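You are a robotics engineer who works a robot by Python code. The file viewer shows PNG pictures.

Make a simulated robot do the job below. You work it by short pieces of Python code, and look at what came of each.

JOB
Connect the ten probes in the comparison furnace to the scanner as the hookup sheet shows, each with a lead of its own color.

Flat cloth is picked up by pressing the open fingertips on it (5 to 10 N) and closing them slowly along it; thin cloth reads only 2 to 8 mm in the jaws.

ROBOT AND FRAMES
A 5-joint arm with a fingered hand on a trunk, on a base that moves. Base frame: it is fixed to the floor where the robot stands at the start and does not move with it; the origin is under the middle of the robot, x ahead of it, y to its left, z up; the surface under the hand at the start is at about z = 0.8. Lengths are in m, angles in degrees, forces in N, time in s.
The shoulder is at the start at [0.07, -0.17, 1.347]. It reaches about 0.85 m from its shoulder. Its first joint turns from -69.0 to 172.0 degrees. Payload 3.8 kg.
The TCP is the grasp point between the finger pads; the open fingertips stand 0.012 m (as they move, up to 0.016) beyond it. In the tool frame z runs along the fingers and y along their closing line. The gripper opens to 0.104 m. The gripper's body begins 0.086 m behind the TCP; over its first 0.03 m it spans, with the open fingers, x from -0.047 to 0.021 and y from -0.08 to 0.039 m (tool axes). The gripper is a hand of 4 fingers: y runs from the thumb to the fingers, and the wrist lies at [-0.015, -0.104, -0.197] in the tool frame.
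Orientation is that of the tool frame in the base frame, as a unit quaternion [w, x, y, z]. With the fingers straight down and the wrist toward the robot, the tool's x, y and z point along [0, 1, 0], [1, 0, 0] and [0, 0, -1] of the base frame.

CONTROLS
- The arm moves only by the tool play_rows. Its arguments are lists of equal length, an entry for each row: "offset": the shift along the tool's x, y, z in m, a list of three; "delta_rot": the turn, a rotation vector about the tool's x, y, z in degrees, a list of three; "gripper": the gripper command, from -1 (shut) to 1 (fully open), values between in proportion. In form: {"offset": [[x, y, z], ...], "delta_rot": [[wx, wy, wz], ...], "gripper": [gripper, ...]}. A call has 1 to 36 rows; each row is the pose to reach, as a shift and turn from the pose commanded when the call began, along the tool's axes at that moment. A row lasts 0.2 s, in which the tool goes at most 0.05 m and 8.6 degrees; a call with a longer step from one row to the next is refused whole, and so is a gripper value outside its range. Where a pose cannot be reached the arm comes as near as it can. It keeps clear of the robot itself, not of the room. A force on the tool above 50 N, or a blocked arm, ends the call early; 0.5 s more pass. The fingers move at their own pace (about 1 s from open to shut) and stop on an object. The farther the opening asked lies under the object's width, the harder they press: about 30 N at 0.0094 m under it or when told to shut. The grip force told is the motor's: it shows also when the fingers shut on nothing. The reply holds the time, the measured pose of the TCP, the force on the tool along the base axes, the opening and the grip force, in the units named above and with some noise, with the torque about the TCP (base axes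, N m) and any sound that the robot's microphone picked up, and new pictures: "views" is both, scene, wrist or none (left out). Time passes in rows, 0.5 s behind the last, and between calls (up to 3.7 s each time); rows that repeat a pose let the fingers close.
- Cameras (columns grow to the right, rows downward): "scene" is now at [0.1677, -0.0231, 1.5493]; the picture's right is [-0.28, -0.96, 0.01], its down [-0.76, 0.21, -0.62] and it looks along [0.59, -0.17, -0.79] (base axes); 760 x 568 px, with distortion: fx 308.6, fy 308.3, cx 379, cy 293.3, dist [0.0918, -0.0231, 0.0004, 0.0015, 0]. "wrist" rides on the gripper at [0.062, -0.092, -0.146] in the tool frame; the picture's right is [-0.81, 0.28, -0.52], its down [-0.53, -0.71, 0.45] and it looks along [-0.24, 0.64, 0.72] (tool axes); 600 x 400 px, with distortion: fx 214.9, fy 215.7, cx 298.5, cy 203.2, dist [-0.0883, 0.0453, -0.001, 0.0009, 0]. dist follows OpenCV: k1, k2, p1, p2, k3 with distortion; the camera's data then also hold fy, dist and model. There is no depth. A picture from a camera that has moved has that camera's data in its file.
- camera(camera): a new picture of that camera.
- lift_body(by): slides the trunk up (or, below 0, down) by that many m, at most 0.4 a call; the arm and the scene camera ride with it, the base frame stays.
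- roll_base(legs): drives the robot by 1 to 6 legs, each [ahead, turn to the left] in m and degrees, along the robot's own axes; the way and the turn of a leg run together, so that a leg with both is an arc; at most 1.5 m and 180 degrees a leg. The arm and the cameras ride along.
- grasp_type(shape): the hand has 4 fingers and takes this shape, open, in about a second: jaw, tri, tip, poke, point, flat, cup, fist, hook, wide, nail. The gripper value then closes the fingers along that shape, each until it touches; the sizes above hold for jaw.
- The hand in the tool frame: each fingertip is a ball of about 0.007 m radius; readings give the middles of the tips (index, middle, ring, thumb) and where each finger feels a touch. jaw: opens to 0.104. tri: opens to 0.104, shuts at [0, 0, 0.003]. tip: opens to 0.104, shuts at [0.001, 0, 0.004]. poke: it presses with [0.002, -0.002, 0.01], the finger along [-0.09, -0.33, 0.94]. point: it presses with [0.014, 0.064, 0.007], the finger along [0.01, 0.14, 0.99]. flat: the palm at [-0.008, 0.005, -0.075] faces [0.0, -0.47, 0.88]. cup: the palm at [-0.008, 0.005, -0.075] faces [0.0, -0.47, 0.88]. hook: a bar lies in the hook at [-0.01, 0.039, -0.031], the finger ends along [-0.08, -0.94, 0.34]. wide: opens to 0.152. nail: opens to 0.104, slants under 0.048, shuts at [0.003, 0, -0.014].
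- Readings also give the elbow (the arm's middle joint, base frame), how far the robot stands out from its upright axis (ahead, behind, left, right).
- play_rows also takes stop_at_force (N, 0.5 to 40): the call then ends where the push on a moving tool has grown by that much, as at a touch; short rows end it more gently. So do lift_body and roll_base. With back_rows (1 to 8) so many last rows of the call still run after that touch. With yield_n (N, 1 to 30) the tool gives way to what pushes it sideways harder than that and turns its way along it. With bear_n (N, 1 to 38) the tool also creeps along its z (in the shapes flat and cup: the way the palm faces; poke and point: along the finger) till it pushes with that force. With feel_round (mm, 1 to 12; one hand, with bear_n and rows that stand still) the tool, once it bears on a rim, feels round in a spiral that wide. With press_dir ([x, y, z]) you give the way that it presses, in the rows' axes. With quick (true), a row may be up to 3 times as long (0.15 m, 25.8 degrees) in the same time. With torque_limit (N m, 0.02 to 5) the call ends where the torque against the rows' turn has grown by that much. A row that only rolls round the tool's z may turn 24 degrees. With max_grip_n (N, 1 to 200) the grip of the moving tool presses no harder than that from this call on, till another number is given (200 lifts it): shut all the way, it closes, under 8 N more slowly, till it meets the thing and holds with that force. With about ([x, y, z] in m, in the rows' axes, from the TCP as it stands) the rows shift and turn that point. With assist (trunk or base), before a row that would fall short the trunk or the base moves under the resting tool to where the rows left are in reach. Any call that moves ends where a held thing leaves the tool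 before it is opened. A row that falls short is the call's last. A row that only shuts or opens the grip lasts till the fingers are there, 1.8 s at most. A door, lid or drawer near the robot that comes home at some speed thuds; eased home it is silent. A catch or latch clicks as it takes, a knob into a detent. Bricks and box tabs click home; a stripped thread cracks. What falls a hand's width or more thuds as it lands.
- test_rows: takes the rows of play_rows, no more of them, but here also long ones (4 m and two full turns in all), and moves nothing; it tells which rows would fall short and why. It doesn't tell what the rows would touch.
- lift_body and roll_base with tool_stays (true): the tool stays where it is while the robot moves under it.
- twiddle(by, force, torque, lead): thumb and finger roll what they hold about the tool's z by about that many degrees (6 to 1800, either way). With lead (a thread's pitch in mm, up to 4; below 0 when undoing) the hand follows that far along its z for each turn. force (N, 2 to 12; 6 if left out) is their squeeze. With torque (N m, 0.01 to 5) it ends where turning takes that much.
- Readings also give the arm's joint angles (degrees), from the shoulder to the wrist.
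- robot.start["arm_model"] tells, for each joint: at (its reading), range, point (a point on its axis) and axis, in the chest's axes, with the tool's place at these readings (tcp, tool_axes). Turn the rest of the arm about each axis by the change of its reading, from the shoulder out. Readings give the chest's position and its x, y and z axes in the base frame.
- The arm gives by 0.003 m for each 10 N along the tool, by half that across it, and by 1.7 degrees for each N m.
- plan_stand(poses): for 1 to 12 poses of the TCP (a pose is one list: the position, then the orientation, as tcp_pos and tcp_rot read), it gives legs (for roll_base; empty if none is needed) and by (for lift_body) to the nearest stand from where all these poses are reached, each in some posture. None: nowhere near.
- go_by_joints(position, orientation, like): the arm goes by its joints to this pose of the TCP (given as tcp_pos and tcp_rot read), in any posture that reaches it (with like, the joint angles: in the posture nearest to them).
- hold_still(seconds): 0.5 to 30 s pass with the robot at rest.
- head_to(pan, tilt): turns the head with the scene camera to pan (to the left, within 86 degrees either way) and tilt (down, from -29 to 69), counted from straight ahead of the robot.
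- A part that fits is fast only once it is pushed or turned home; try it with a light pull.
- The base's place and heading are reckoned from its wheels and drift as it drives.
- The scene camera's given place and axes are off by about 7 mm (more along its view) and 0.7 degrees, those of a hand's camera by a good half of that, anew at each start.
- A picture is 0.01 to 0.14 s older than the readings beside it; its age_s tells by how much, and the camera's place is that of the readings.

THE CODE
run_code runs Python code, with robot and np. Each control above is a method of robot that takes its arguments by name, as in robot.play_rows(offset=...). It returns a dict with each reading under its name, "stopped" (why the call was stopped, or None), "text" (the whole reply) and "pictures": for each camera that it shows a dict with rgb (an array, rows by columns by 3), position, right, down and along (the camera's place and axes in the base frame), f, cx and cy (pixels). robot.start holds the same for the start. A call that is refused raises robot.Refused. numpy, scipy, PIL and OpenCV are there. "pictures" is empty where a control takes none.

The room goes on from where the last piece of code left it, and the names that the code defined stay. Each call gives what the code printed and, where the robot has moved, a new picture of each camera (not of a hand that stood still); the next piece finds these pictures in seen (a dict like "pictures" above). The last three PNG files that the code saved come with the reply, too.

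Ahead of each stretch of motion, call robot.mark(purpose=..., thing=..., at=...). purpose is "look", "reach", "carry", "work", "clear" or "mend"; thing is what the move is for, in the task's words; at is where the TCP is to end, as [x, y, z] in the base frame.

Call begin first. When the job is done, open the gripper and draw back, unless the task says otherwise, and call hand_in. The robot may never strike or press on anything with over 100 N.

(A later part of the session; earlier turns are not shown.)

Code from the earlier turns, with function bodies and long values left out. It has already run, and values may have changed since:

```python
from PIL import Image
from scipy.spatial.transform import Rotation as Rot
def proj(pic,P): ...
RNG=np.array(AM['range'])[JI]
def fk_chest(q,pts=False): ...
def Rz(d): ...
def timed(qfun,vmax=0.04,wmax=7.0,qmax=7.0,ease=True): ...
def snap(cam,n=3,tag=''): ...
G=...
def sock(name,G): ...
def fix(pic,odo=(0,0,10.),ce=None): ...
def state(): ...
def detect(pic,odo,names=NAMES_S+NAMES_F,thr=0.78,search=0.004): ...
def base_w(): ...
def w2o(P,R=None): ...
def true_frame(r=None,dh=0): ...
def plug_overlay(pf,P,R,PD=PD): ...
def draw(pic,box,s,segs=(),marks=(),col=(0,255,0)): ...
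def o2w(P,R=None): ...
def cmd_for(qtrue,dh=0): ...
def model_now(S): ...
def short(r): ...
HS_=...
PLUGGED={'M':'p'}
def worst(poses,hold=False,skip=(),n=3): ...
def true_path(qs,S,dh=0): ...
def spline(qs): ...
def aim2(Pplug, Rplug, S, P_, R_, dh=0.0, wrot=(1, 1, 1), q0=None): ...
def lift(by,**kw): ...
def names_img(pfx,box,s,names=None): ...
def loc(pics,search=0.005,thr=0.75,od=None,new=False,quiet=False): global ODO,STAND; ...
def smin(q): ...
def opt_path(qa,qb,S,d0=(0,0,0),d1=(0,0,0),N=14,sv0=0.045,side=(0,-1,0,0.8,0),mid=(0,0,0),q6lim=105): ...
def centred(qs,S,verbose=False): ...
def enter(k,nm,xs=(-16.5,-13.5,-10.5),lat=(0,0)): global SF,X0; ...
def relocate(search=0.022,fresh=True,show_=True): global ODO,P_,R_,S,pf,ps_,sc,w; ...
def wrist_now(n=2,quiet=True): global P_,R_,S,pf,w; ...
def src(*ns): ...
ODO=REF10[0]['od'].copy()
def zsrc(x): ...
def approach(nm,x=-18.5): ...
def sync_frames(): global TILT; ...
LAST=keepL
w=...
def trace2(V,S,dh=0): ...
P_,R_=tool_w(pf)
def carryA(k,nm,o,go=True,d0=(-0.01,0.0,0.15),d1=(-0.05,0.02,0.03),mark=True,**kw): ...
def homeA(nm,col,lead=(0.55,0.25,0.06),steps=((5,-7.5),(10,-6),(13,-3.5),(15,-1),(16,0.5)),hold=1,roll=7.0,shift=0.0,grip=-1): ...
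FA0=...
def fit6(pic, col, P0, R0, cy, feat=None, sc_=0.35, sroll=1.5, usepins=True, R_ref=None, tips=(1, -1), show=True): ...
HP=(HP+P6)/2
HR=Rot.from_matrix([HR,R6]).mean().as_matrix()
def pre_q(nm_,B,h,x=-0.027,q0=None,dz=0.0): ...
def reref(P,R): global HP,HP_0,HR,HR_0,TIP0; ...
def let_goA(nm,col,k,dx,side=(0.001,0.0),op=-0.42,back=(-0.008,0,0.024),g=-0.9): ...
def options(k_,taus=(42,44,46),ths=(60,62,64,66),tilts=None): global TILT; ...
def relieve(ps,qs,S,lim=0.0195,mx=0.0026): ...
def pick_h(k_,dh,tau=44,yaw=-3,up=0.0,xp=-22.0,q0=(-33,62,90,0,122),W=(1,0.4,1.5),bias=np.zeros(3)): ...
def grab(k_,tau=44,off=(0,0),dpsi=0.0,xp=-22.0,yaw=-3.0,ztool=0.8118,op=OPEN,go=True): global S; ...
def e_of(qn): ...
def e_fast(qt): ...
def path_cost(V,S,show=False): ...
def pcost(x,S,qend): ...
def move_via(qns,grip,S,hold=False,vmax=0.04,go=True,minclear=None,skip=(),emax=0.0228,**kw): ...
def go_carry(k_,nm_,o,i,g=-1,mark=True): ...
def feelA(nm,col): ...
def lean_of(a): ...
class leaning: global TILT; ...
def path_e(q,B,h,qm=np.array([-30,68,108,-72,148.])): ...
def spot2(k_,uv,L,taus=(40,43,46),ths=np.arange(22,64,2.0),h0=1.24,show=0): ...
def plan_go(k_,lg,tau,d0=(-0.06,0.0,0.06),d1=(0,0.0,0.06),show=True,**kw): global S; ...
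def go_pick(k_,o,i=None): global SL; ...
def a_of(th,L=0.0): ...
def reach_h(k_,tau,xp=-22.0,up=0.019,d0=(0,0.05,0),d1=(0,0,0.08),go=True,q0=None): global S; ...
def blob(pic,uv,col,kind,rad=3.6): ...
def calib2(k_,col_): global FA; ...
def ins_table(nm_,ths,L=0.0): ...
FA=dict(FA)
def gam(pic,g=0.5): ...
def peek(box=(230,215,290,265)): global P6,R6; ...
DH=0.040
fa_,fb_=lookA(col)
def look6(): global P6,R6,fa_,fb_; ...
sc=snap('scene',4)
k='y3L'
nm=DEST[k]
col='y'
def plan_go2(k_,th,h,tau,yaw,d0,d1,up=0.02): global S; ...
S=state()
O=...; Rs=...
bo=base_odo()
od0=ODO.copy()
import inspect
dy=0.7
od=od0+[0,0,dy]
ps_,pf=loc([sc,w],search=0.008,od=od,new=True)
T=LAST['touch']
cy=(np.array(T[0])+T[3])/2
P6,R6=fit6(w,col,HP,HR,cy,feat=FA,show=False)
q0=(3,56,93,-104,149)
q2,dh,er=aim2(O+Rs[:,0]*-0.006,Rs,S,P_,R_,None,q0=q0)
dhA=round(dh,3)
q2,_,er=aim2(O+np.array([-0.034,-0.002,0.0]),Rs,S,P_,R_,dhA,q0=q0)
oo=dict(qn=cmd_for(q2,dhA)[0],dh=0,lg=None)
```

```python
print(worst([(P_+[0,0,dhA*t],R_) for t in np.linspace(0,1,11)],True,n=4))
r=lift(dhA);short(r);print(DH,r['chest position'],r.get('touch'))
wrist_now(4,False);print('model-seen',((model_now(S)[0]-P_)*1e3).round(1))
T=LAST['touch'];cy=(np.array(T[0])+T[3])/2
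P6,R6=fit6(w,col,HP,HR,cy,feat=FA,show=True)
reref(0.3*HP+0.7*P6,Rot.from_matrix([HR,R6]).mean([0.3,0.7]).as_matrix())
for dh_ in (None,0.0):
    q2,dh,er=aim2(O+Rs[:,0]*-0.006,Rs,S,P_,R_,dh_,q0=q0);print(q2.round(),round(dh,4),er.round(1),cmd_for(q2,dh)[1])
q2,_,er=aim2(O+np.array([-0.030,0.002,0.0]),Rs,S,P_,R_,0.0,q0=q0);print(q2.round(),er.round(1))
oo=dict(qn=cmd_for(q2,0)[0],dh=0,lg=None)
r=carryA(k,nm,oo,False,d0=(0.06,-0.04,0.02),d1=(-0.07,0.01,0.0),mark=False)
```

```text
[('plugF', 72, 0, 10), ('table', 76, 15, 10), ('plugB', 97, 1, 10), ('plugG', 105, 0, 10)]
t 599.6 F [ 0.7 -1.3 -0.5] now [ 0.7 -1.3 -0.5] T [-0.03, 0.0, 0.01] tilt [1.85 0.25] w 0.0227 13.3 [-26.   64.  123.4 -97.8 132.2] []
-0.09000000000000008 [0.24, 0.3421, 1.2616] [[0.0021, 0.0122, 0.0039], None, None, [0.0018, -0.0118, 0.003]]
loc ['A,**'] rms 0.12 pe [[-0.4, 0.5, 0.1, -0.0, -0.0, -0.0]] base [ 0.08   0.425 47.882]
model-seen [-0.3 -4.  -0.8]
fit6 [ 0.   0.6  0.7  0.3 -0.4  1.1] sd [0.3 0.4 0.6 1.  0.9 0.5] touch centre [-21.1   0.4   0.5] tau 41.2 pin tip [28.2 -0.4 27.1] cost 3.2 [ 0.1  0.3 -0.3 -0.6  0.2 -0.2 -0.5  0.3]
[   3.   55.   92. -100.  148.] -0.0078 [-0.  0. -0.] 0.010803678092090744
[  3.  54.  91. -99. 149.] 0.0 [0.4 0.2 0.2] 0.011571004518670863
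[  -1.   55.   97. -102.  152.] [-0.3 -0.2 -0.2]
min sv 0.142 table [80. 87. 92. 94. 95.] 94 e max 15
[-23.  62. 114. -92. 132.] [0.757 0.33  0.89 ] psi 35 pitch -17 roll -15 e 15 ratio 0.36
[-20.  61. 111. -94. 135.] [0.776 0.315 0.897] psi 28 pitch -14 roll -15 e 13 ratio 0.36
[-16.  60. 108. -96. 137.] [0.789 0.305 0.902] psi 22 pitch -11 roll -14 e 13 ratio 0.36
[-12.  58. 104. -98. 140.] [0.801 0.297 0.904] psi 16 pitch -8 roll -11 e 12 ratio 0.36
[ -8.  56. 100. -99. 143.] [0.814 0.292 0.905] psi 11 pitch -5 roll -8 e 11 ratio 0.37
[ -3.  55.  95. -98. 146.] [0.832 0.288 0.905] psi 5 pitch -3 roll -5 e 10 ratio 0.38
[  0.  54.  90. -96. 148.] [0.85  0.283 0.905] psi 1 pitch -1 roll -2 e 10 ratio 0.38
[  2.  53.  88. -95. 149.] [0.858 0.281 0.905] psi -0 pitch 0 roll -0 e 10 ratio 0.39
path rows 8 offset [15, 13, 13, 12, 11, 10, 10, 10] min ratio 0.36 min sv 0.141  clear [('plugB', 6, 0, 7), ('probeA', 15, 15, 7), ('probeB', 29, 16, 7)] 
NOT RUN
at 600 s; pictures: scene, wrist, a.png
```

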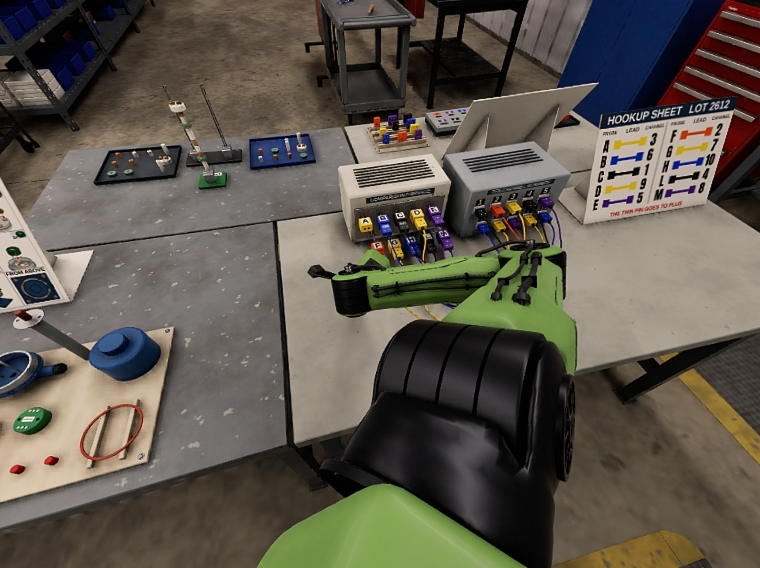

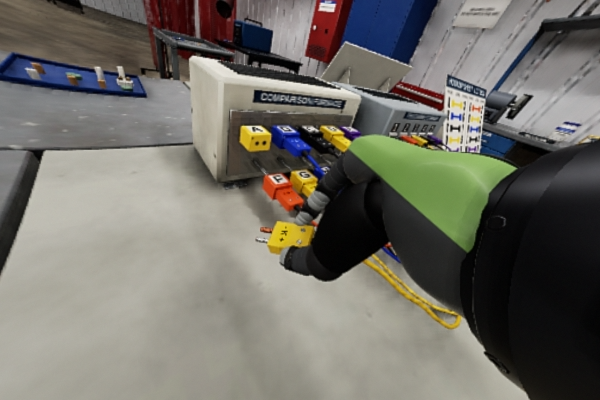

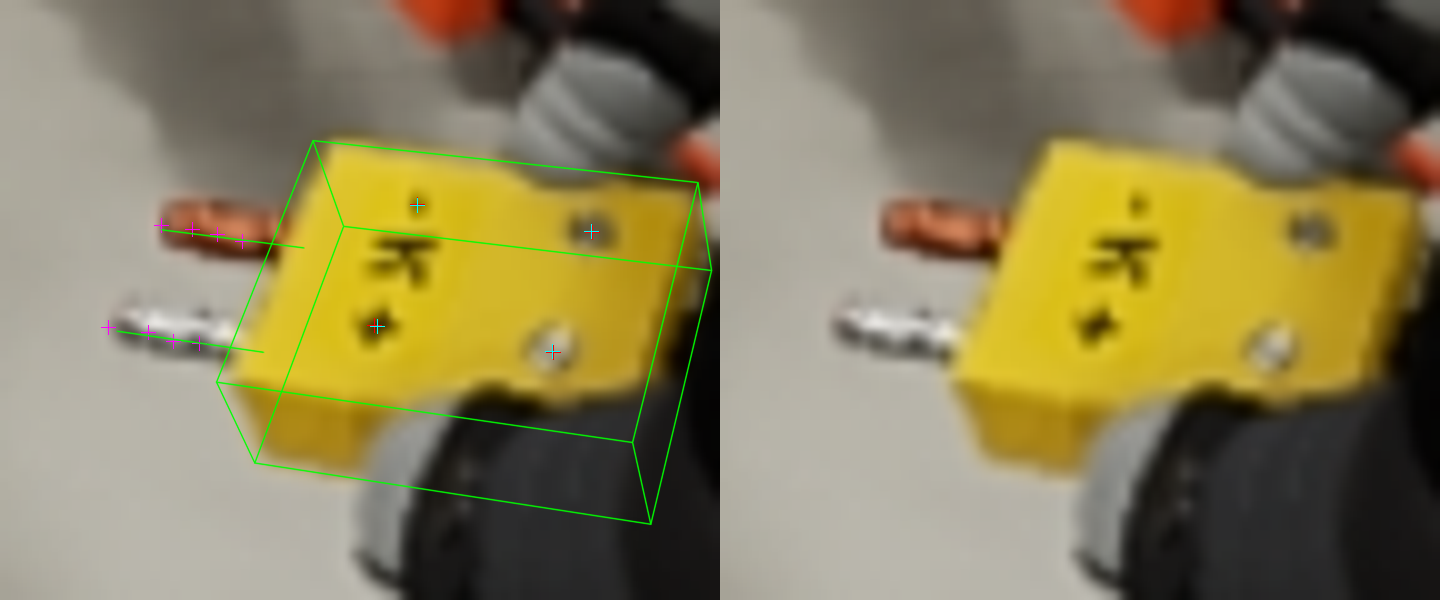

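```python
relocate();sync_frames()
q2,dh,er=aim2(O+Rs[:,0]*-0.006,Rs,S,P_,R_,0.0,q0=q0);print(q2.round(),er.round(1))
q2,_,er=aim2(O+np.array([-0.031,0.004,0.0]),Rs,S,P_,R_,0.0,q0=q0);print(q2.round(),er.round(1))
oo=dict(qn=cmd_for(q2,0)[0],dh=0,lg=None)
good=abs(base_w()[2]-48.0)<0.5 and np.abs(model_now(S)[0]-P_).max()<0.007
r=carryA(k,nm,oo,bool(good),d0=(0.06,-0.04,0.02),d1=(-0.07,0.01,0.0),mark=False)
if r is not None: look6()
```

```text
loc ['A,*****', 'A,**'] rms 0.06 pe [[0.2, 0.0, -0.1, 0.0, -0.0, 0.0], [-0.2, -0.0, 0.3, -0.0, -0.0, -0.0]] base [ 0.08   0.425 47.919]
tool [0.7275 0.3292 0.8961] model-seen [-0.5 -3.5 -0.9] hs 1.257 base off wheels [-0.001  0.     0.036]
frame offsets [[0.4, -2.1, 0.1], [-0.2, -2.3, 1.7]]
[  3.  54.  91. -99. 149.] [0.4 0.2 0.2]
[  -1.   54.   97. -103.  152.] [-0.1 -0.1 -0.1]
min sv 0.142 table [80. 87. 92. 94. 95.] 94 e max 15
path rows 8 offset [15, 13, 13, 12, 11, 10, 10, 11] min ratio 0.36 min sv 0.141  clear [('plugB', 8, 0, 7), ('probeA', 16, 15, 7), ('probeB', 32, 16, 7)] 
t 601.7 F [-0.3 -0.7  0.7] now [-0.3 -0.7  0.7] T [-0.01, 0.03, 0.03] tilt [1.86 0.25] w 0.0227 13.1 [  -0.9   54.2   97.8 -102.7  151.8] []
loc ['A,'] rms 0.05 pe [[0.7, 0.5, 0.1, 0.0, -0.0, 0.0]] base [ 0.081  0.426 47.899]
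loc ['A,'] rms 0.05 pe [[0.4, 0.4, 0.1, 0.0, -0.0, 0.0]] base [ 0.081  0.426 47.894]
fit6 [ 0.   0.  -0.6  0.3 -0.  -1.1] sd [0.3 0.4 0.7 1.  0.9 0.6] touch centre [-22.7   0.5   0.8] tau 41.3 pin tip [27.6  0.6 27.8] cost 4.3 [-0.5 -0.3 -0.1 -0.1 -0.1  0.2 -0.1  0.6]
heldA: change [ 0.6  0.  -0.3  0.4  0.1  1.3] tau 41.5 pin tip [27.7 -0.  27.6] res {'s+': [-0.1, 0.1], 's-': [0.1, -0.1], '+': [-0.2, 0.1], '-': [0.2, -0.1]} 
heldA +pins: change [ 0.5 -0.  -0.4  0.4  1.3  0.7] tau 42.7 pin tip [27.   0.4 28.1] res {'s+': [-0.1, 0.0], 's-': [0.2, -0.2], '+': [-0.2, 0.1], '-': [0.4, -0.1]} [-1.  -0.8  0.5  0.1  0.   0.1  0.2  0.1]
  old pin tips [-16.7   9.1   0.1] deg [ 0.4 -0.3  0.5]
  marks pin tips [-16.8   9.1  -0.4] deg [ 0.8 -0.1  0.1]
  pins pin tips [-16.9   8.6  -1.2] deg [ 0.7  1.2 -0.6]
F [-0.3 -0.7  0.7] [[-0.0005, 0.0123, 0.003], None, None, [0.0013, -0.0117, 0.0026]] 13.1
fit6 pin tips [-16.7   8.4  -0.6] [ 0.7 -0.3 -0.6] model-seen [ 0.6 -8.1 -1.2]
at 602 s; pictures: scene, wrist, b.png, a.png
```

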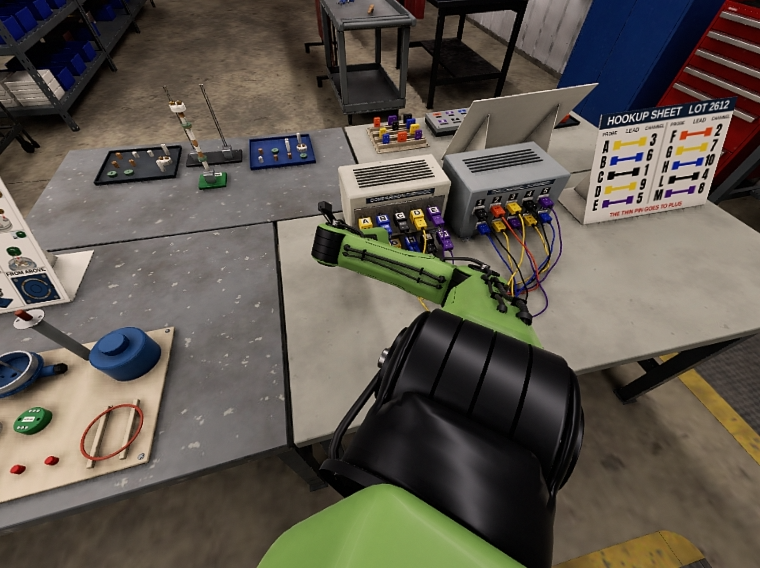

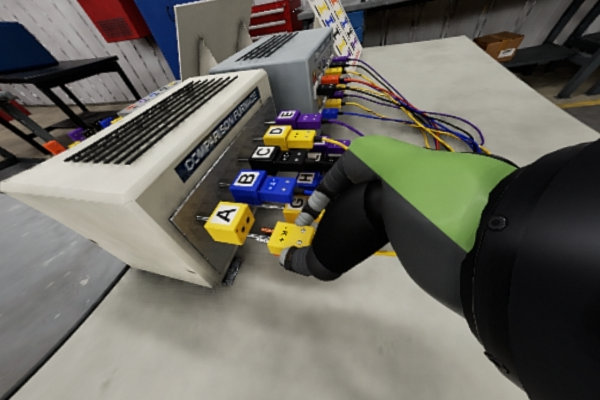

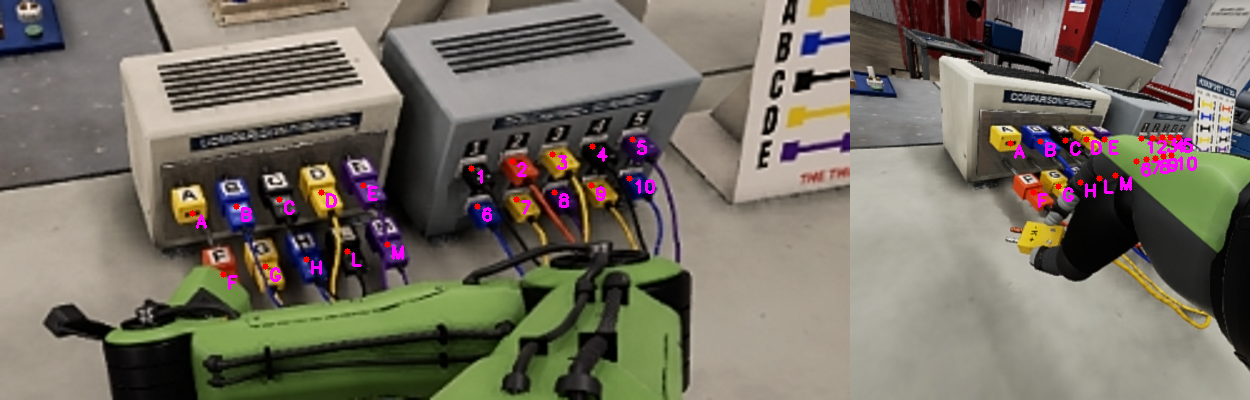

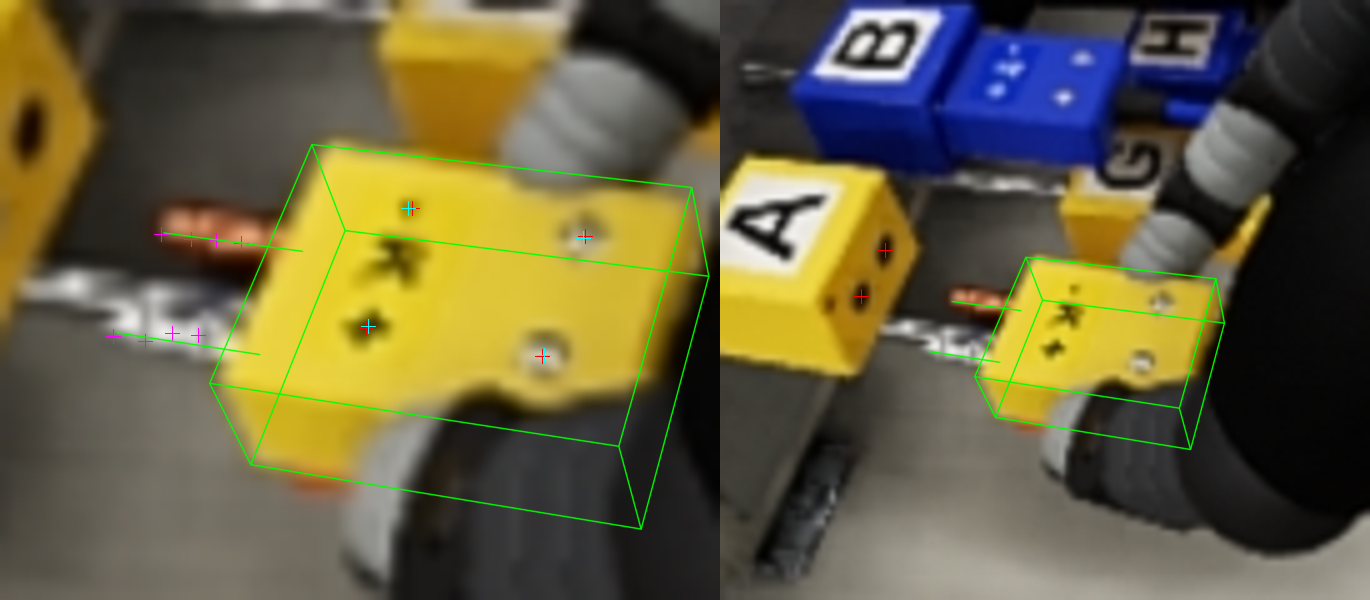

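```python
reref((P6*2+fa_[0]+HP)/4,Rot.from_matrix([R6,R6,fa_[1],HR]).mean().as_matrix())
r=approach(nm,x=-19.3)
look6()
ov=[]
for n_ in ('B','C'):
    Ob,Rb2=sock(n_,G);ov+=plug_overlay(pf,Ob,Rb2)
holes=proj(pf,O+np.array([[0,s_*G['hs']/2,0] for s_ in (1,-1)]))
Ob,Rb2=sock('B',G)
Image.fromarray(draw(pf,(200,140,340,270),7,ov+plug_overlay(pf,P_+R_@P6,R_@R6),[(holes,(255,0,0)),(proj(pf,Ob+np.array(list(FA0.values()))@Rb2.T),(255,0,0))])).save('b.png')
print(zsrc(w))
```

```text
turn left [-0.2 -0.1 -0.1] [-0.2 -0.1 -0.1] e 11 
t 602.7 F [-0.2  0.  -0.5] now [-0.2  0.  -0.5] T [-0.04, 0.0, -0.01] tilt [1.86 0.25] w 0.0227 13.9 [   0.2   54.8   94.8 -100.8  150.2] []
loc ['A,'] rms 0.05 pe [[0.4, 0.5, -0.1, 0.0, -0.0, 0.0]] base [ 0.081  0.426 47.896]
fit6 [ 0.1 -0.2 -0.5 -0.3  0.  -0.9] sd [0.3 0.4 0.7 1.  1.  0.7] touch centre [-22.5   0.5   1.1] tau 41.4 pin tip [27.5  1.1 28.1] cost 5.9 [-0.2 -0.5  0.  -0.1  0.  -0.1 -0.3  1. ]
heldA: change [ 0.6 -0.  -0.1  0.6 -0.7 -0.2] tau 40.6 pin tip [28.  -0.3 27.5] res {'s+': [0.1, 0.1], 's-': [0.1, -0.1], '+': [-0.2, 0.1], '-': [0.0, -0.1]} 
heldA +pins: change [ 0.6 -0.1 -0.1  0.  -0.9 -1.2] tau 40.4 pin tip [28.1  0.3 27.4] res {'s+': [-0.0, 0.2], 's-': [0.2, -0.1], '+': [-0.2, -0.1], '-': [0.2, -0.3]} [-0.4 -0.5  0.4 -0.1 -0.1 -0.1 -0.4  1.3]
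  old pin tips [-3.1 -0.1  0.4] deg [-0.2 -0.1 -0.1]
  marks pin tips [-3.   0.6  0.7] deg [ 0.1 -0.8  0.9]
  pins pin tips [-3.  -0.1  0.8] deg [-0.5 -1.1 -0. ]
F [-0.2  0.  -0.5] [[0.0001, 0.0129, 0.0028], None, None, [0.0012, -0.0119, 0.0031]] 13.9
fit6 pin tips [-3.  -0.9 -0.1] [-0.5 -0.  -1. ] model-seen [-0.8 -8.1 -1.8]
[0.9096 0.9096 0.9089 1.2616]
at 603 s; pictures: scene, wrist, a.png, b.png
```

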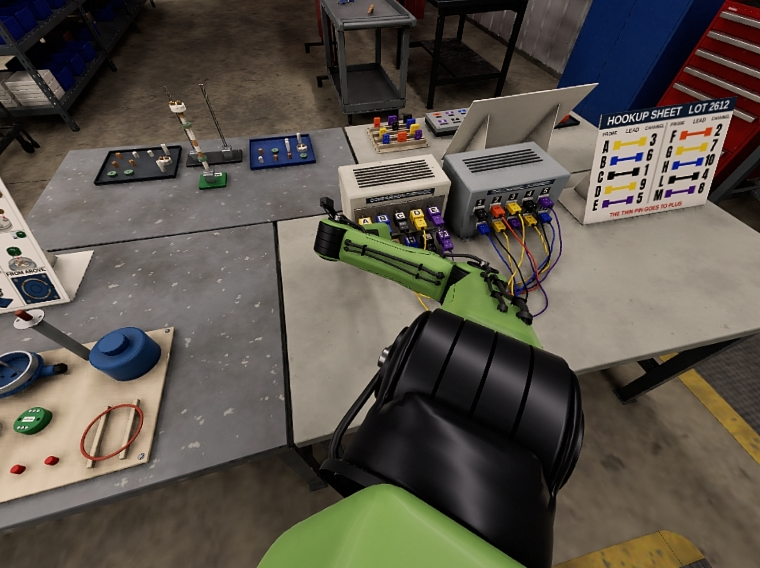

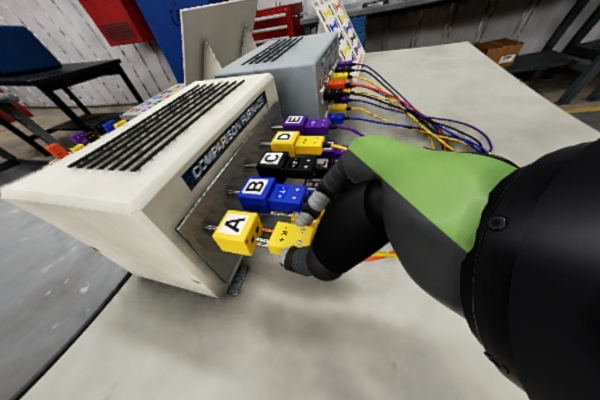

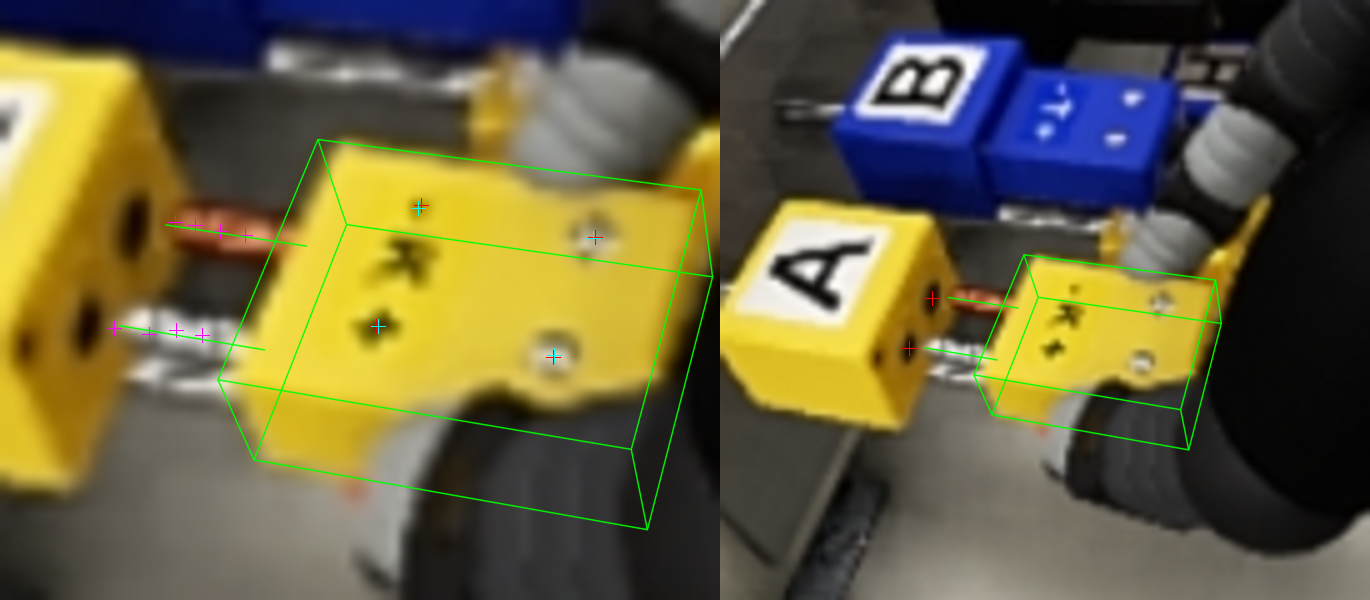

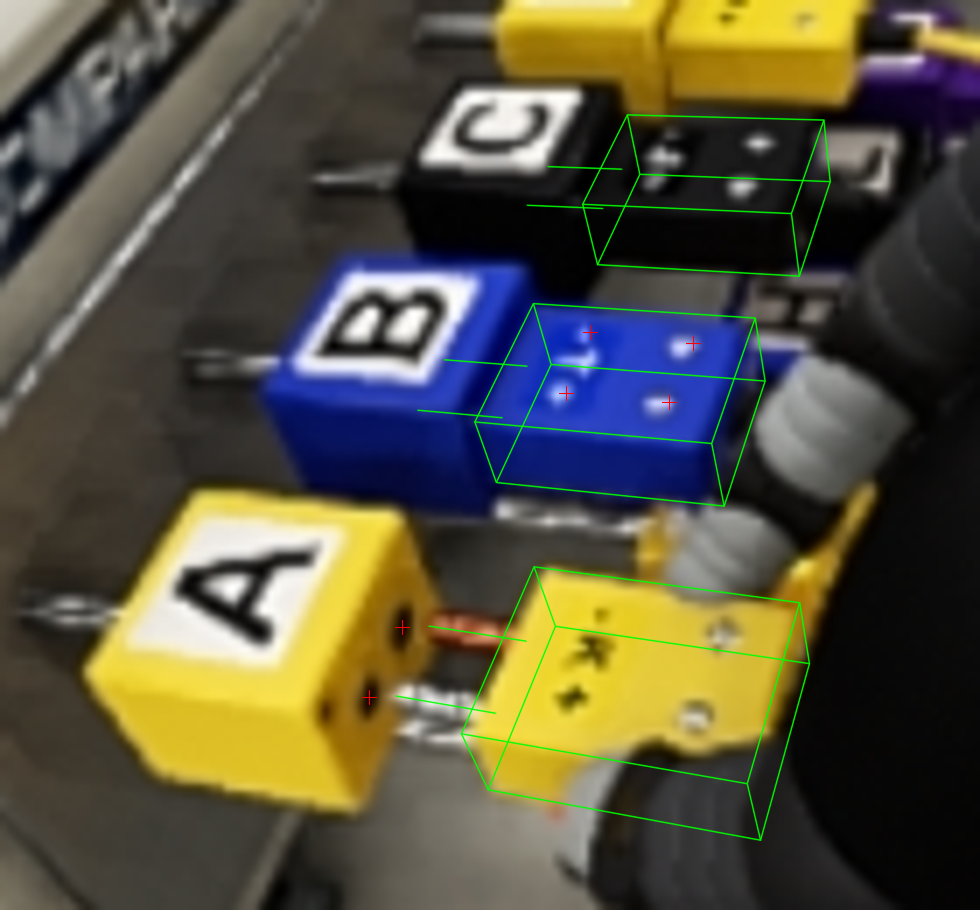

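```python
reref((P6+fa_[0]+fb_[0])/3,Rot.from_matrix([R6,fa_[1],fb_[1]]).mean().as_matrix())
ok=enter(k,nm,xs=(-16,-13.3,-10.3),lat=(0.3,0.0))
print(ok)
wrist_now(5,False);peek()
```

```text
turn left [-0.3 -0.2 -0.2] [-0.1 -0.  -0. ] e 11 
t 603.9 F [-0.7  0.1 -0.4] now [-0.7  0.1 -0.4] T [-0.02, -0.01, 0.04] tilt [1.85 0.26] w 0.0227 13.2 [  1.6  54.4  93.  -99.8 148.7] []
face [-11.9   1.    0.3] F [-0.7  0.1 -0.4]
True
loc [''] rms 0.05 pe  base [ 0.081  0.426 47.904]
fit6 [ 0.3  0.1 -0.4  0.7 -4.1  1.3] sd [0.3 0.4 0.6 1.2 1.7 0.9] touch centre [-22.6   0.4   0.6] tau 36.7 pin tip [29.5 -0.5 26.2] cost 1.8 []
fit6 pin tips [2.6 1.9 2.5] [ 0.4 -4.   1.3] face [-11.6   1.6   1.5] old face [-11.9   1.    0.3] F [-0.7  0.1 -0.4]
at 604 s; pictures: scene, wrist, a.png
```

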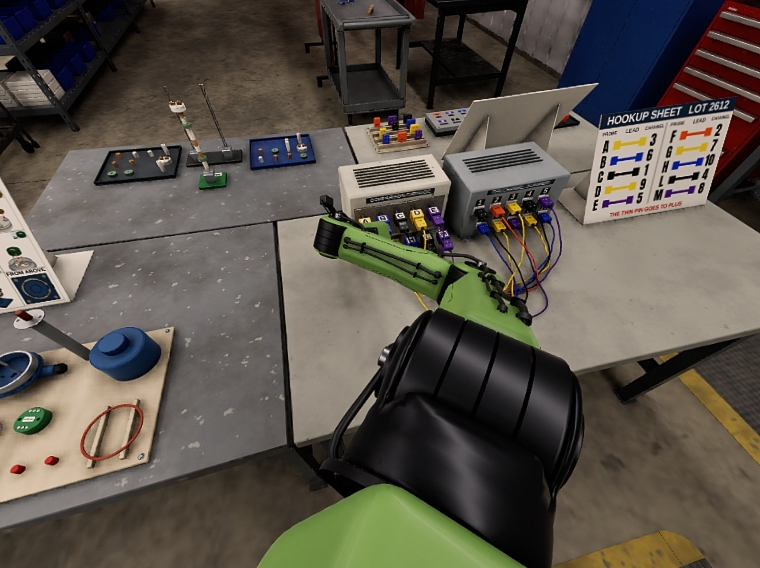

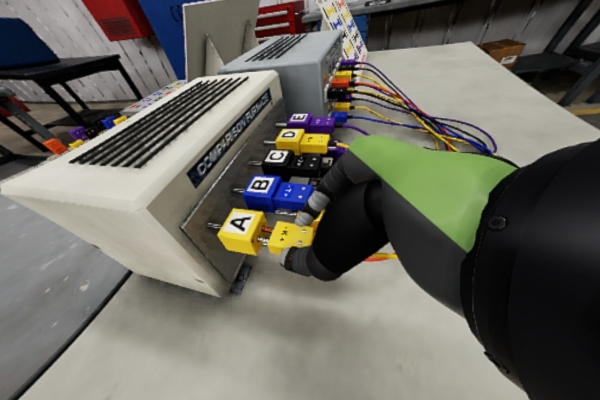

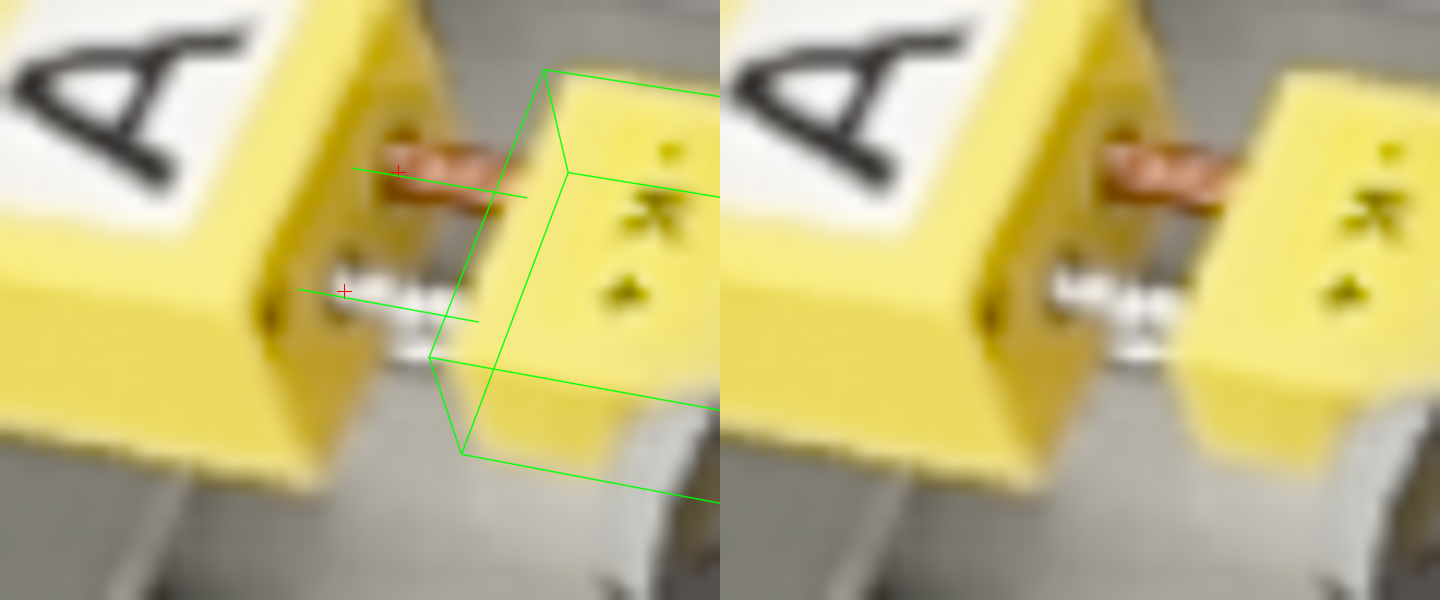

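```python
X0=-11.3
ok=homeA(nm,col,lead=(0.72,0.40,0.06),steps=((0,-9.8),(0,-8),(1.5,-5.5),(6,-4.3),(12,-2.8),(16,-1)),hold=0,roll=5.5,grip=-0.9)
print(ok)
```

```text
t 605.5 F [-13.2  -5.6   0.8] now [-13.2  -5.6   0.8] T [-0.08, 0.01, -0.1] tilt [1.77 0.14] w 0.0209 29.7 [  8.6  52.2  86.5 -99.9 147.8] ['heard: snap']
gap to command 14.3
tips [[-0.1, 18.1, 3.3], [-2.7, -15.1, 1.8]] in socket frame [[-20.4, -15.6, 2.2], [-20.3, 17.7, 3.8]] hand [ 4.   4.7 -5.1] [[0.0002, 0.0147, 0.0038], None, None, [-0.0017, -0.0096, 0.0018]]
force [-13.2  -5.6   0.8] moment at the pins [-0.045 -0.068  0.07 ]
seat: face at 0.9 side [-0.5  0.2] deg [-0.3  0.4  1.2] cost 2.0 ['s+', 's-', '+', '-']
True
at 605 s; pictures: scene, wrist, a.png
```

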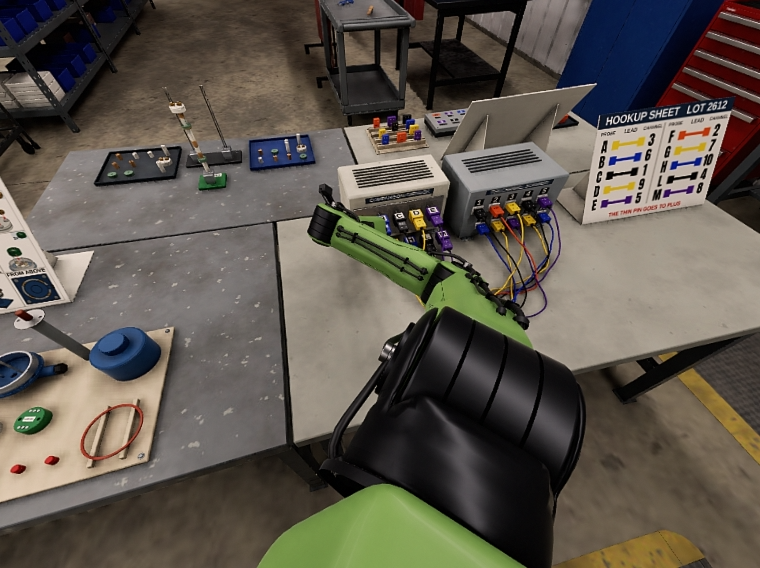

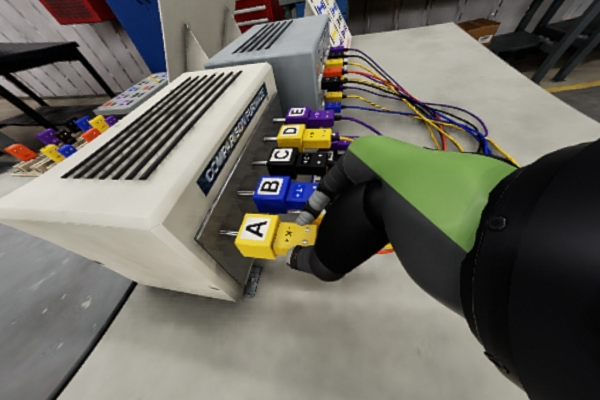

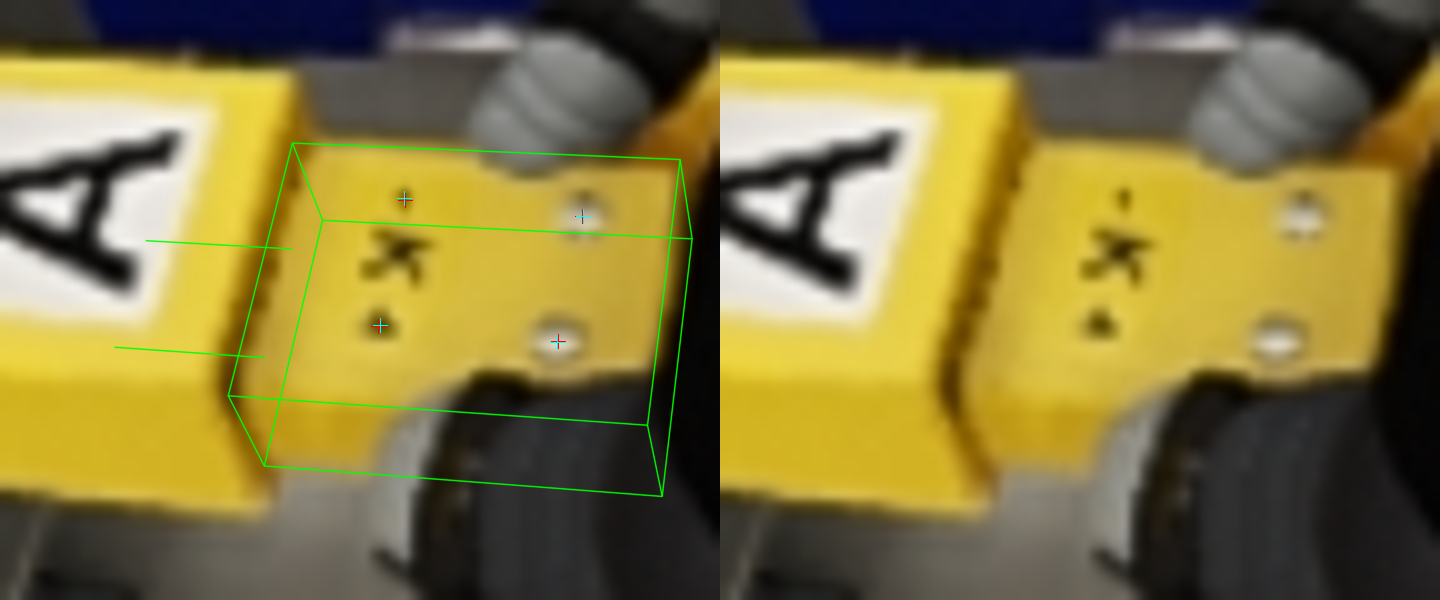

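```python
r=let_goA(nm,col,k,0.0120,side=(0.001,0.0),g=-0.9,back=(-0.014,0.002,0.026))
wrist_now(3,False)
print(P_.round(3),S['q'].round(),PLUGGED)
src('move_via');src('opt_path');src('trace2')
```

```text
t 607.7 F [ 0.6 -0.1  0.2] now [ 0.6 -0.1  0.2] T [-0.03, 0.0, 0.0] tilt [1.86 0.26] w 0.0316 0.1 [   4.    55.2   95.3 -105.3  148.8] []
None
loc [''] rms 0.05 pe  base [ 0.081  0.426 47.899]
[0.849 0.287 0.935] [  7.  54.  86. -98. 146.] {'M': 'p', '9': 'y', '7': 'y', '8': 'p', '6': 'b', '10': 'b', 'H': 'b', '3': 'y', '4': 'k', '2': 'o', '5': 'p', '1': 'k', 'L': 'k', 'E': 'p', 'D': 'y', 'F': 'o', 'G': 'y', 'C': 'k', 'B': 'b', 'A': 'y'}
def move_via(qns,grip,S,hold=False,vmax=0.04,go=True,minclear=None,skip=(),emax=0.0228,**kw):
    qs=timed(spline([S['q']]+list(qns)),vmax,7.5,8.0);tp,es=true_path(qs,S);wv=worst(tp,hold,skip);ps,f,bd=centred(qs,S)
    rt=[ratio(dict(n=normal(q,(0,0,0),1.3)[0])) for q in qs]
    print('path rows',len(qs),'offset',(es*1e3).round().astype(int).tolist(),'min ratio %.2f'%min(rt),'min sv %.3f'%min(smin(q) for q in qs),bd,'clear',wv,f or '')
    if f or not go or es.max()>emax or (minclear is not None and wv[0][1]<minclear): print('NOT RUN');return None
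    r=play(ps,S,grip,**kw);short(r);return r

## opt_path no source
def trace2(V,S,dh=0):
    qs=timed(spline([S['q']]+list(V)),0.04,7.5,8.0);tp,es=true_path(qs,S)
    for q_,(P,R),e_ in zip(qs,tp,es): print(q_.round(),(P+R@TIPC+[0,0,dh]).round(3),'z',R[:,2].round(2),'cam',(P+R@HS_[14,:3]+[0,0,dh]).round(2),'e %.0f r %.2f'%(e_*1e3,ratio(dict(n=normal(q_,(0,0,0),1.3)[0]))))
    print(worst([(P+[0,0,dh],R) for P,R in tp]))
at 608 s; pictures: scene, wrist
```

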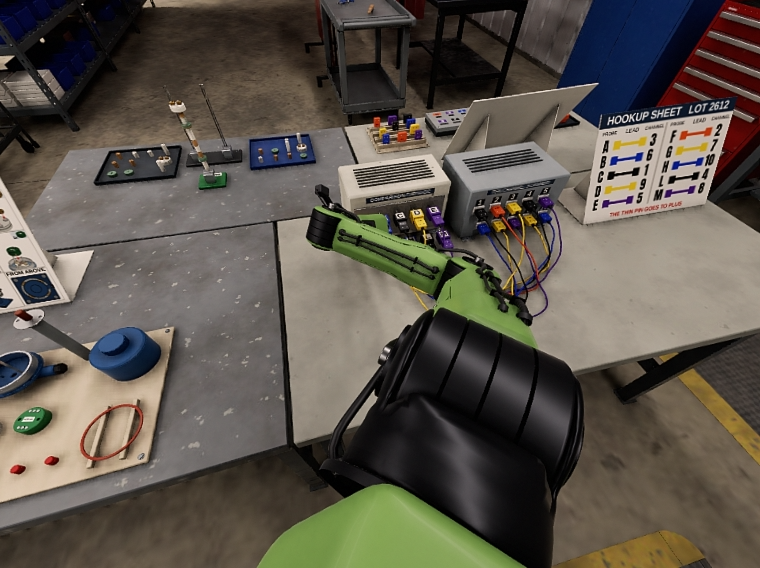

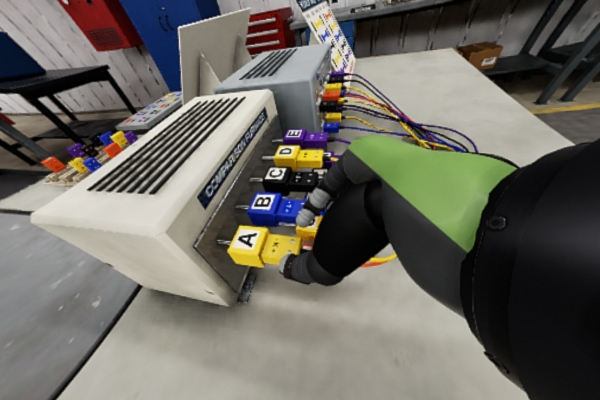

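```python
S=state();sc=snap('scene',2);pS=fix(sc,ODO)
c,Rch=true_frame();res=[]
rng=np.random.default_rng(0)
for _ in range(6000):
    q=np.array([rng.uniform(-35,5),rng.uniform(35,80),rng.uniform(105,136),rng.uniform(-106,-60),rng.uniform(105,150)])
    p1,R1=fk_chest(q);P,R=o2w(c+Rch@p1,Rch@R1)
    if P[2]<0.945 or P[0]>0.70 or P[1]>0.50: continue
    pts=P+HS_[:,:3]@R.T;px=proj(pS,pts)
    cam=P+R@np.array([0.062,-0.092,-0.146]);al=R@np.array([-0.24,0.64,0.72]);d=np.array([0.86,0.1,0.87])-cam
    res.append((px[:,1].min(),q,P,np.degrees(np.arccos(al@d/np.linalg.norm(d))),np.linalg.norm(q-S['q'])))
res.sort(key=lambda x:-x[0]+0.3*x[4])
for y_,q,P,ang,dq in res[:12]: print(round(y_),q.round(),P.round(3),round(ang),round(dq),'e %.0f'%(cmd_for(q,0)[1]*1e3),'sv %.2f'%smin(q))
```

```text
267 [-18.  54. 135. -86. 133.] [0.688 0.47  0.945] 41 58 e 22 sv 0.09
264 [-14.  49. 134. -89. 142.] [0.69  0.48  0.947] 44 54 e 24 sv 0.11
267 [ -5.  42. 134. -99. 108.] [0.683 0.492 0.948] 40 64 e 28 sv 0.15
267 [-26.  66. 135. -74. 145.] [0.684 0.478 0.95 ] 47 65 e 29 sv 0.04
266 [  -3.   41.  134. -105.  108.] [0.681 0.483 0.95 ] 37 64 e 28 sv 0.16
264 [-23.  62. 133. -75. 147.] [0.697 0.476 0.949] 47 61 e 14 sv 0.05
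264 [-15.  53. 135. -86. 120.] [0.688 0.482 0.951] 42 61 e 22 sv 0.09
262 [-19.  58. 134. -76. 141.] [0.696 0.496 0.962] 49 59 e 14 sv 0.06
261 [-21.  61. 136. -80. 132.] [0.689 0.478 0.96 ] 44 62 e 15 sv 0.06
259 [-16.  56. 136. -97. 121.] [0.692 0.431 0.946] 31 61 e 24 sv 0.10
258 [-15.  55. 135. -82. 123.] [0.691 0.494 0.966] 45 61 e 19 sv 0.08
261 [-30.  76. 135. -67. 134.] [0.68  0.488 0.957] 50 74 e 14 sv 0.04
at 608 s; pictures: scene, wrist
```

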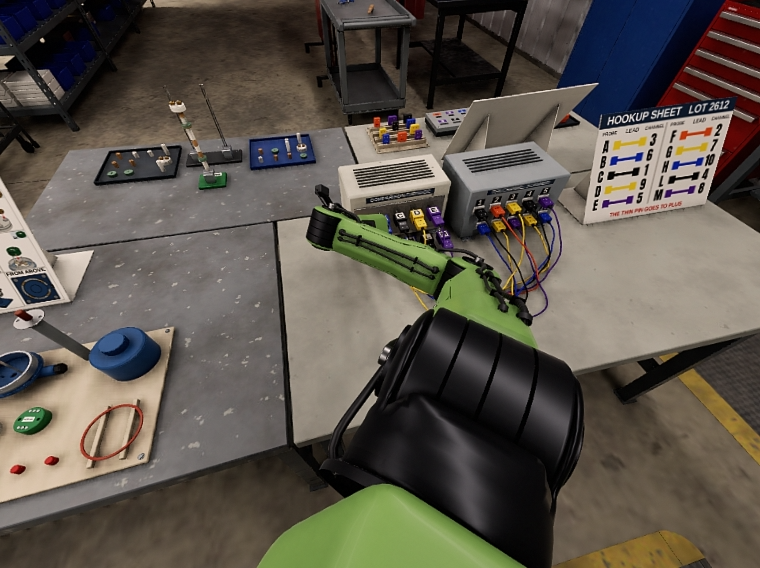

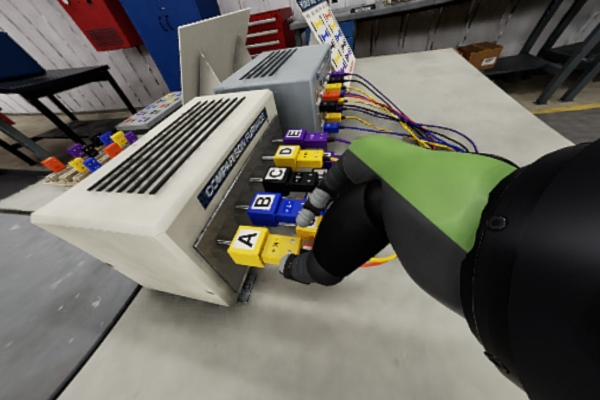

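```python
for qt in ([-20,61,129,-82,132],[-22,64,130,-80,132],[-18,60,128,-84,130]):
    qt=np.array(qt,float);qn,ep,_=cmd_for(qt,0);V=opt_path(S['q'],qn,S,d0=(-0.05,0.02,0.05),d1=(-0.04,0.06,-0.01),sv0=0.06)
    print(qt,qn.round(),ep);trace2(V,S)
```

```text
[-20.  61. 129. -82. 132.] [-22.  61. 123. -75. 134.] 0.018342762467925655
[  5.  55.  89. -99. 145.] [0.846 0.284 0.937] z [ 0.66 -0.04 -0.75] cam [0.79 0.38 1.09] e 10 r 0.37
[  -0.   57.   97. -100.  144.] [0.828 0.301 0.948] z [ 0.67  0.01 -0.75] cam [0.76 0.4  1.09] e 11 r 0.36
[ -4.  58. 105. -99. 143.] [0.808 0.322 0.952] z [ 0.66  0.07 -0.75] cam [0.73 0.41 1.1 ] e 13 r 0.36
[ -8.  58. 111. -98. 142.] [0.789 0.348 0.951] z [ 0.63  0.16 -0.76] cam [0.7  0.43 1.1 ] e 16 r 0.36
[-11.  58. 116. -95. 140.] [0.77  0.375 0.949] z [ 0.6   0.25 -0.76] cam [0.68 0.44 1.1 ] e 18 r 0.38
[-13.  57. 120. -91. 139.] [0.752 0.403 0.945] z [ 0.55  0.35 -0.76] cam [0.65 0.45 1.1 ] e 20 r 0.40
[-16.  56. 123. -86. 138.] [0.734 0.43  0.942] z [ 0.49  0.44 -0.75] cam [0.63 0.46 1.09] e 21 r 0.43
[-19.  57. 124. -79. 136.] [0.72  0.452 0.937] z [ 0.43  0.51 -0.75] cam [0.62 0.47 1.09] e 21 r 0.48
[-21.  60. 124. -76. 135.] [0.721 0.452 0.934] z [ 0.4   0.5  -0.77] cam [0.61 0.47 1.08] e 19 r 0.51
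[-22.  61. 123. -75. 134.] [0.725 0.446 0.933] z [ 0.4   0.48 -0.78] cam [0.62 0.47 1.08] e 18 r 0.51
[('plugA', 20, 3, 0), ('plugB', 21, 0, 0), ('probeA', 40, 3, 0)]
[-22.  64. 130. -80. 132.] [-25.  66. 124. -73. 136.] 0.016202227214336125
[  5.  55.  89. -99. 146.] [0.847 0.283 0.937] z [ 0.66 -0.04 -0.75] cam [0.8  0.38 1.09] e 10 r 0.37
[ -0.  57.  97. -99. 145.] [0.83  0.298 0.948] z [ 0.67  0.   -0.74] cam [0.77 0.4  1.09] e 10 r 0.36
[ -5.  59. 103. -99. 144.] [0.813 0.316 0.952] z [ 0.67  0.06 -0.74] cam [0.74 0.41 1.09] e 13 r 0.36
[ -8.  59. 109. -97. 143.] [0.796 0.338 0.953] z [ 0.65  0.14 -0.75] cam [0.71 0.42 1.1 ] e 15 r 0.36
[-11.  60. 114. -94. 142.] [0.779 0.362 0.952] z [ 0.62  0.22 -0.75] cam [0.68 0.44 1.1 ] e 17 r 0.37
[-14.  60. 118. -91. 141.] [0.762 0.388 0.95 ] z [ 0.58  0.31 -0.75] cam [0.66 0.45 1.1 ] e 19 r 0.38
[-17.  60. 122. -87. 140.] [0.744 0.413 0.948] z [ 0.53  0.39 -0.75] cam [0.64 0.46 1.1 ] e 20 r 0.41
[-19.  60. 124. -82. 139.] [0.728 0.437 0.946] z [ 0.47  0.47 -0.75] cam [0.62 0.46 1.1 ] e 20 r 0.45
[-22.  61. 126. -76. 138.] [0.717 0.456 0.941] z [ 0.41  0.52 -0.75] cam [0.61 0.47 1.09] e 19 r 0.51
[-24.  64. 125. -73. 137.] [0.718 0.454 0.938] z [ 0.39  0.5  -0.77] cam [0.61 0.47 1.09] e 17 r 0.54
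[-25.  66. 124. -73. 136.] [0.722 0.449 0.938] z [ 0.39  0.48 -0.78] cam [0.61 0.47 1.08] e 16 r 0.54
[('plugA', 19, 3, 0), ('plugB', 21, 0, 0), ('probeA', 39, 3, 0)]
[-18.  60. 128. -84. 130.] [-19.  59. 122. -77. 131.] 0.019214992934801382
[  5.  55.  89. -99. 145.] [0.846 0.284 0.937] z [ 0.66 -0.04 -0.75] cam [0.8  0.38 1.09] e 10 r 0.37
[   1.   57.   97. -100.  144.] [0.828 0.301 0.948] z [ 0.66  0.   -0.75] cam [0.77 0.4  1.09] e 11 r 0.36
[  -3.   57.  104. -100.  142.] [0.809 0.323 0.952] z [ 0.65  0.07 -0.76] cam [0.74 0.42 1.1 ] e 14 r 0.36
[ -7.  57. 110. -98. 140.] [0.791 0.348 0.952] z [ 0.63  0.15 -0.76] cam [0.71 0.43 1.1 ] e 16 r 0.36
[ -9.  57. 115. -96. 139.] [0.773 0.375 0.949] z [ 0.6   0.24 -0.77] cam [0.68 0.44 1.1 ] e 19 r 0.38
[-11.  56. 119. -92. 137.] [0.755 0.402 0.946] z [ 0.55  0.33 -0.76] cam [0.66 0.46 1.1 ] e 20 r 0.40
[-14.  55. 122. -87. 136.] [0.739 0.428 0.943] z [ 0.5   0.42 -0.76] cam [0.64 0.47 1.1 ] e 21 r 0.42
[-16.  55. 123. -81. 134.] [0.727 0.448 0.938] z [ 0.44  0.48 -0.76] cam [0.62 0.47 1.09] e 21 r 0.46
[-18.  58. 123. -78. 132.] [0.73  0.447 0.936] z [ 0.42  0.47 -0.77] cam [0.62 0.47 1.09] e 20 r 0.49
[-19.  59. 122. -77. 131.] [0.733 0.442 0.935] z [ 0.42  0.45 -0.79] cam [0.62 0.47 1.08] e 19 r 0.49
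[('plugA', 20, 3, 0), ('plugB', 21, 0, 0), ('probeA', 40, 3, 0)]
at 608 s; pictures: none, as the robot has not moved
```

```python
qt=np.array([-22,64,130,-80,132.]);qn,ep,_=cmd_for(qt,0);V=opt_path(S['q'],qn,S,d0=(-0.05,0.02,0.05),d1=(-0.04,0.06,-0.01),sv0=0.06)
qs=timed(spline([S['q']]+list(V)),0.04,7.5,8.0);tp,es=true_path(qs,S);ps,f,bd=centred(qs,S);print(len(qs),len(ps),f,bd)
g=[float(np.clip(-0.42+0.4*(j-2),-0.42,1)) for j in range(len(ps))]
robot.mark(purpose='clear',thing='plug in A',at=w2o(tp[-1][0]).tolist())
r=move_via(V,g,S,go=True,minclear=8)
sc=snap('scene',8);w=snap('wrist',8)
Image.fromarray(sc['rgb'].astype(np.uint8)).crop((330,140,600,340)).resize((1350,1000),Image.LANCZOS).save('a.png')
Image.fromarray(w['rgb'].astype(np.uint8)).crop((200,60,560,300)).resize((1440,960),Image.LANCZOS).save('b.png')
```

```text
11 11 None centres [2.4, 2.4, 2.4, 2.0]
path rows 11 offset [10, 10, 13, 15, 17, 19, 20, 20, 19, 17, 16] min ratio 0.36 min sv 0.058 centres [2.4, 2.4, 2.4, 2.0] clear [('plugA', 19, 3, 0), ('plugB', 21, 0, 0), ('probeA', 39, 3, 0)] 
t 610.3 F [ 0.1 -0.3 -0.2] now [ 0.1 -0.3 -0.2] T [-0.02, 0.02, 0.01] tilt [1.86 0.26] w 0.0934 0.1 [-21.6  63.4 130.3 -80.4 131.6] []
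at 612 s; pictures: scene, wrist, a.png, b.png
```

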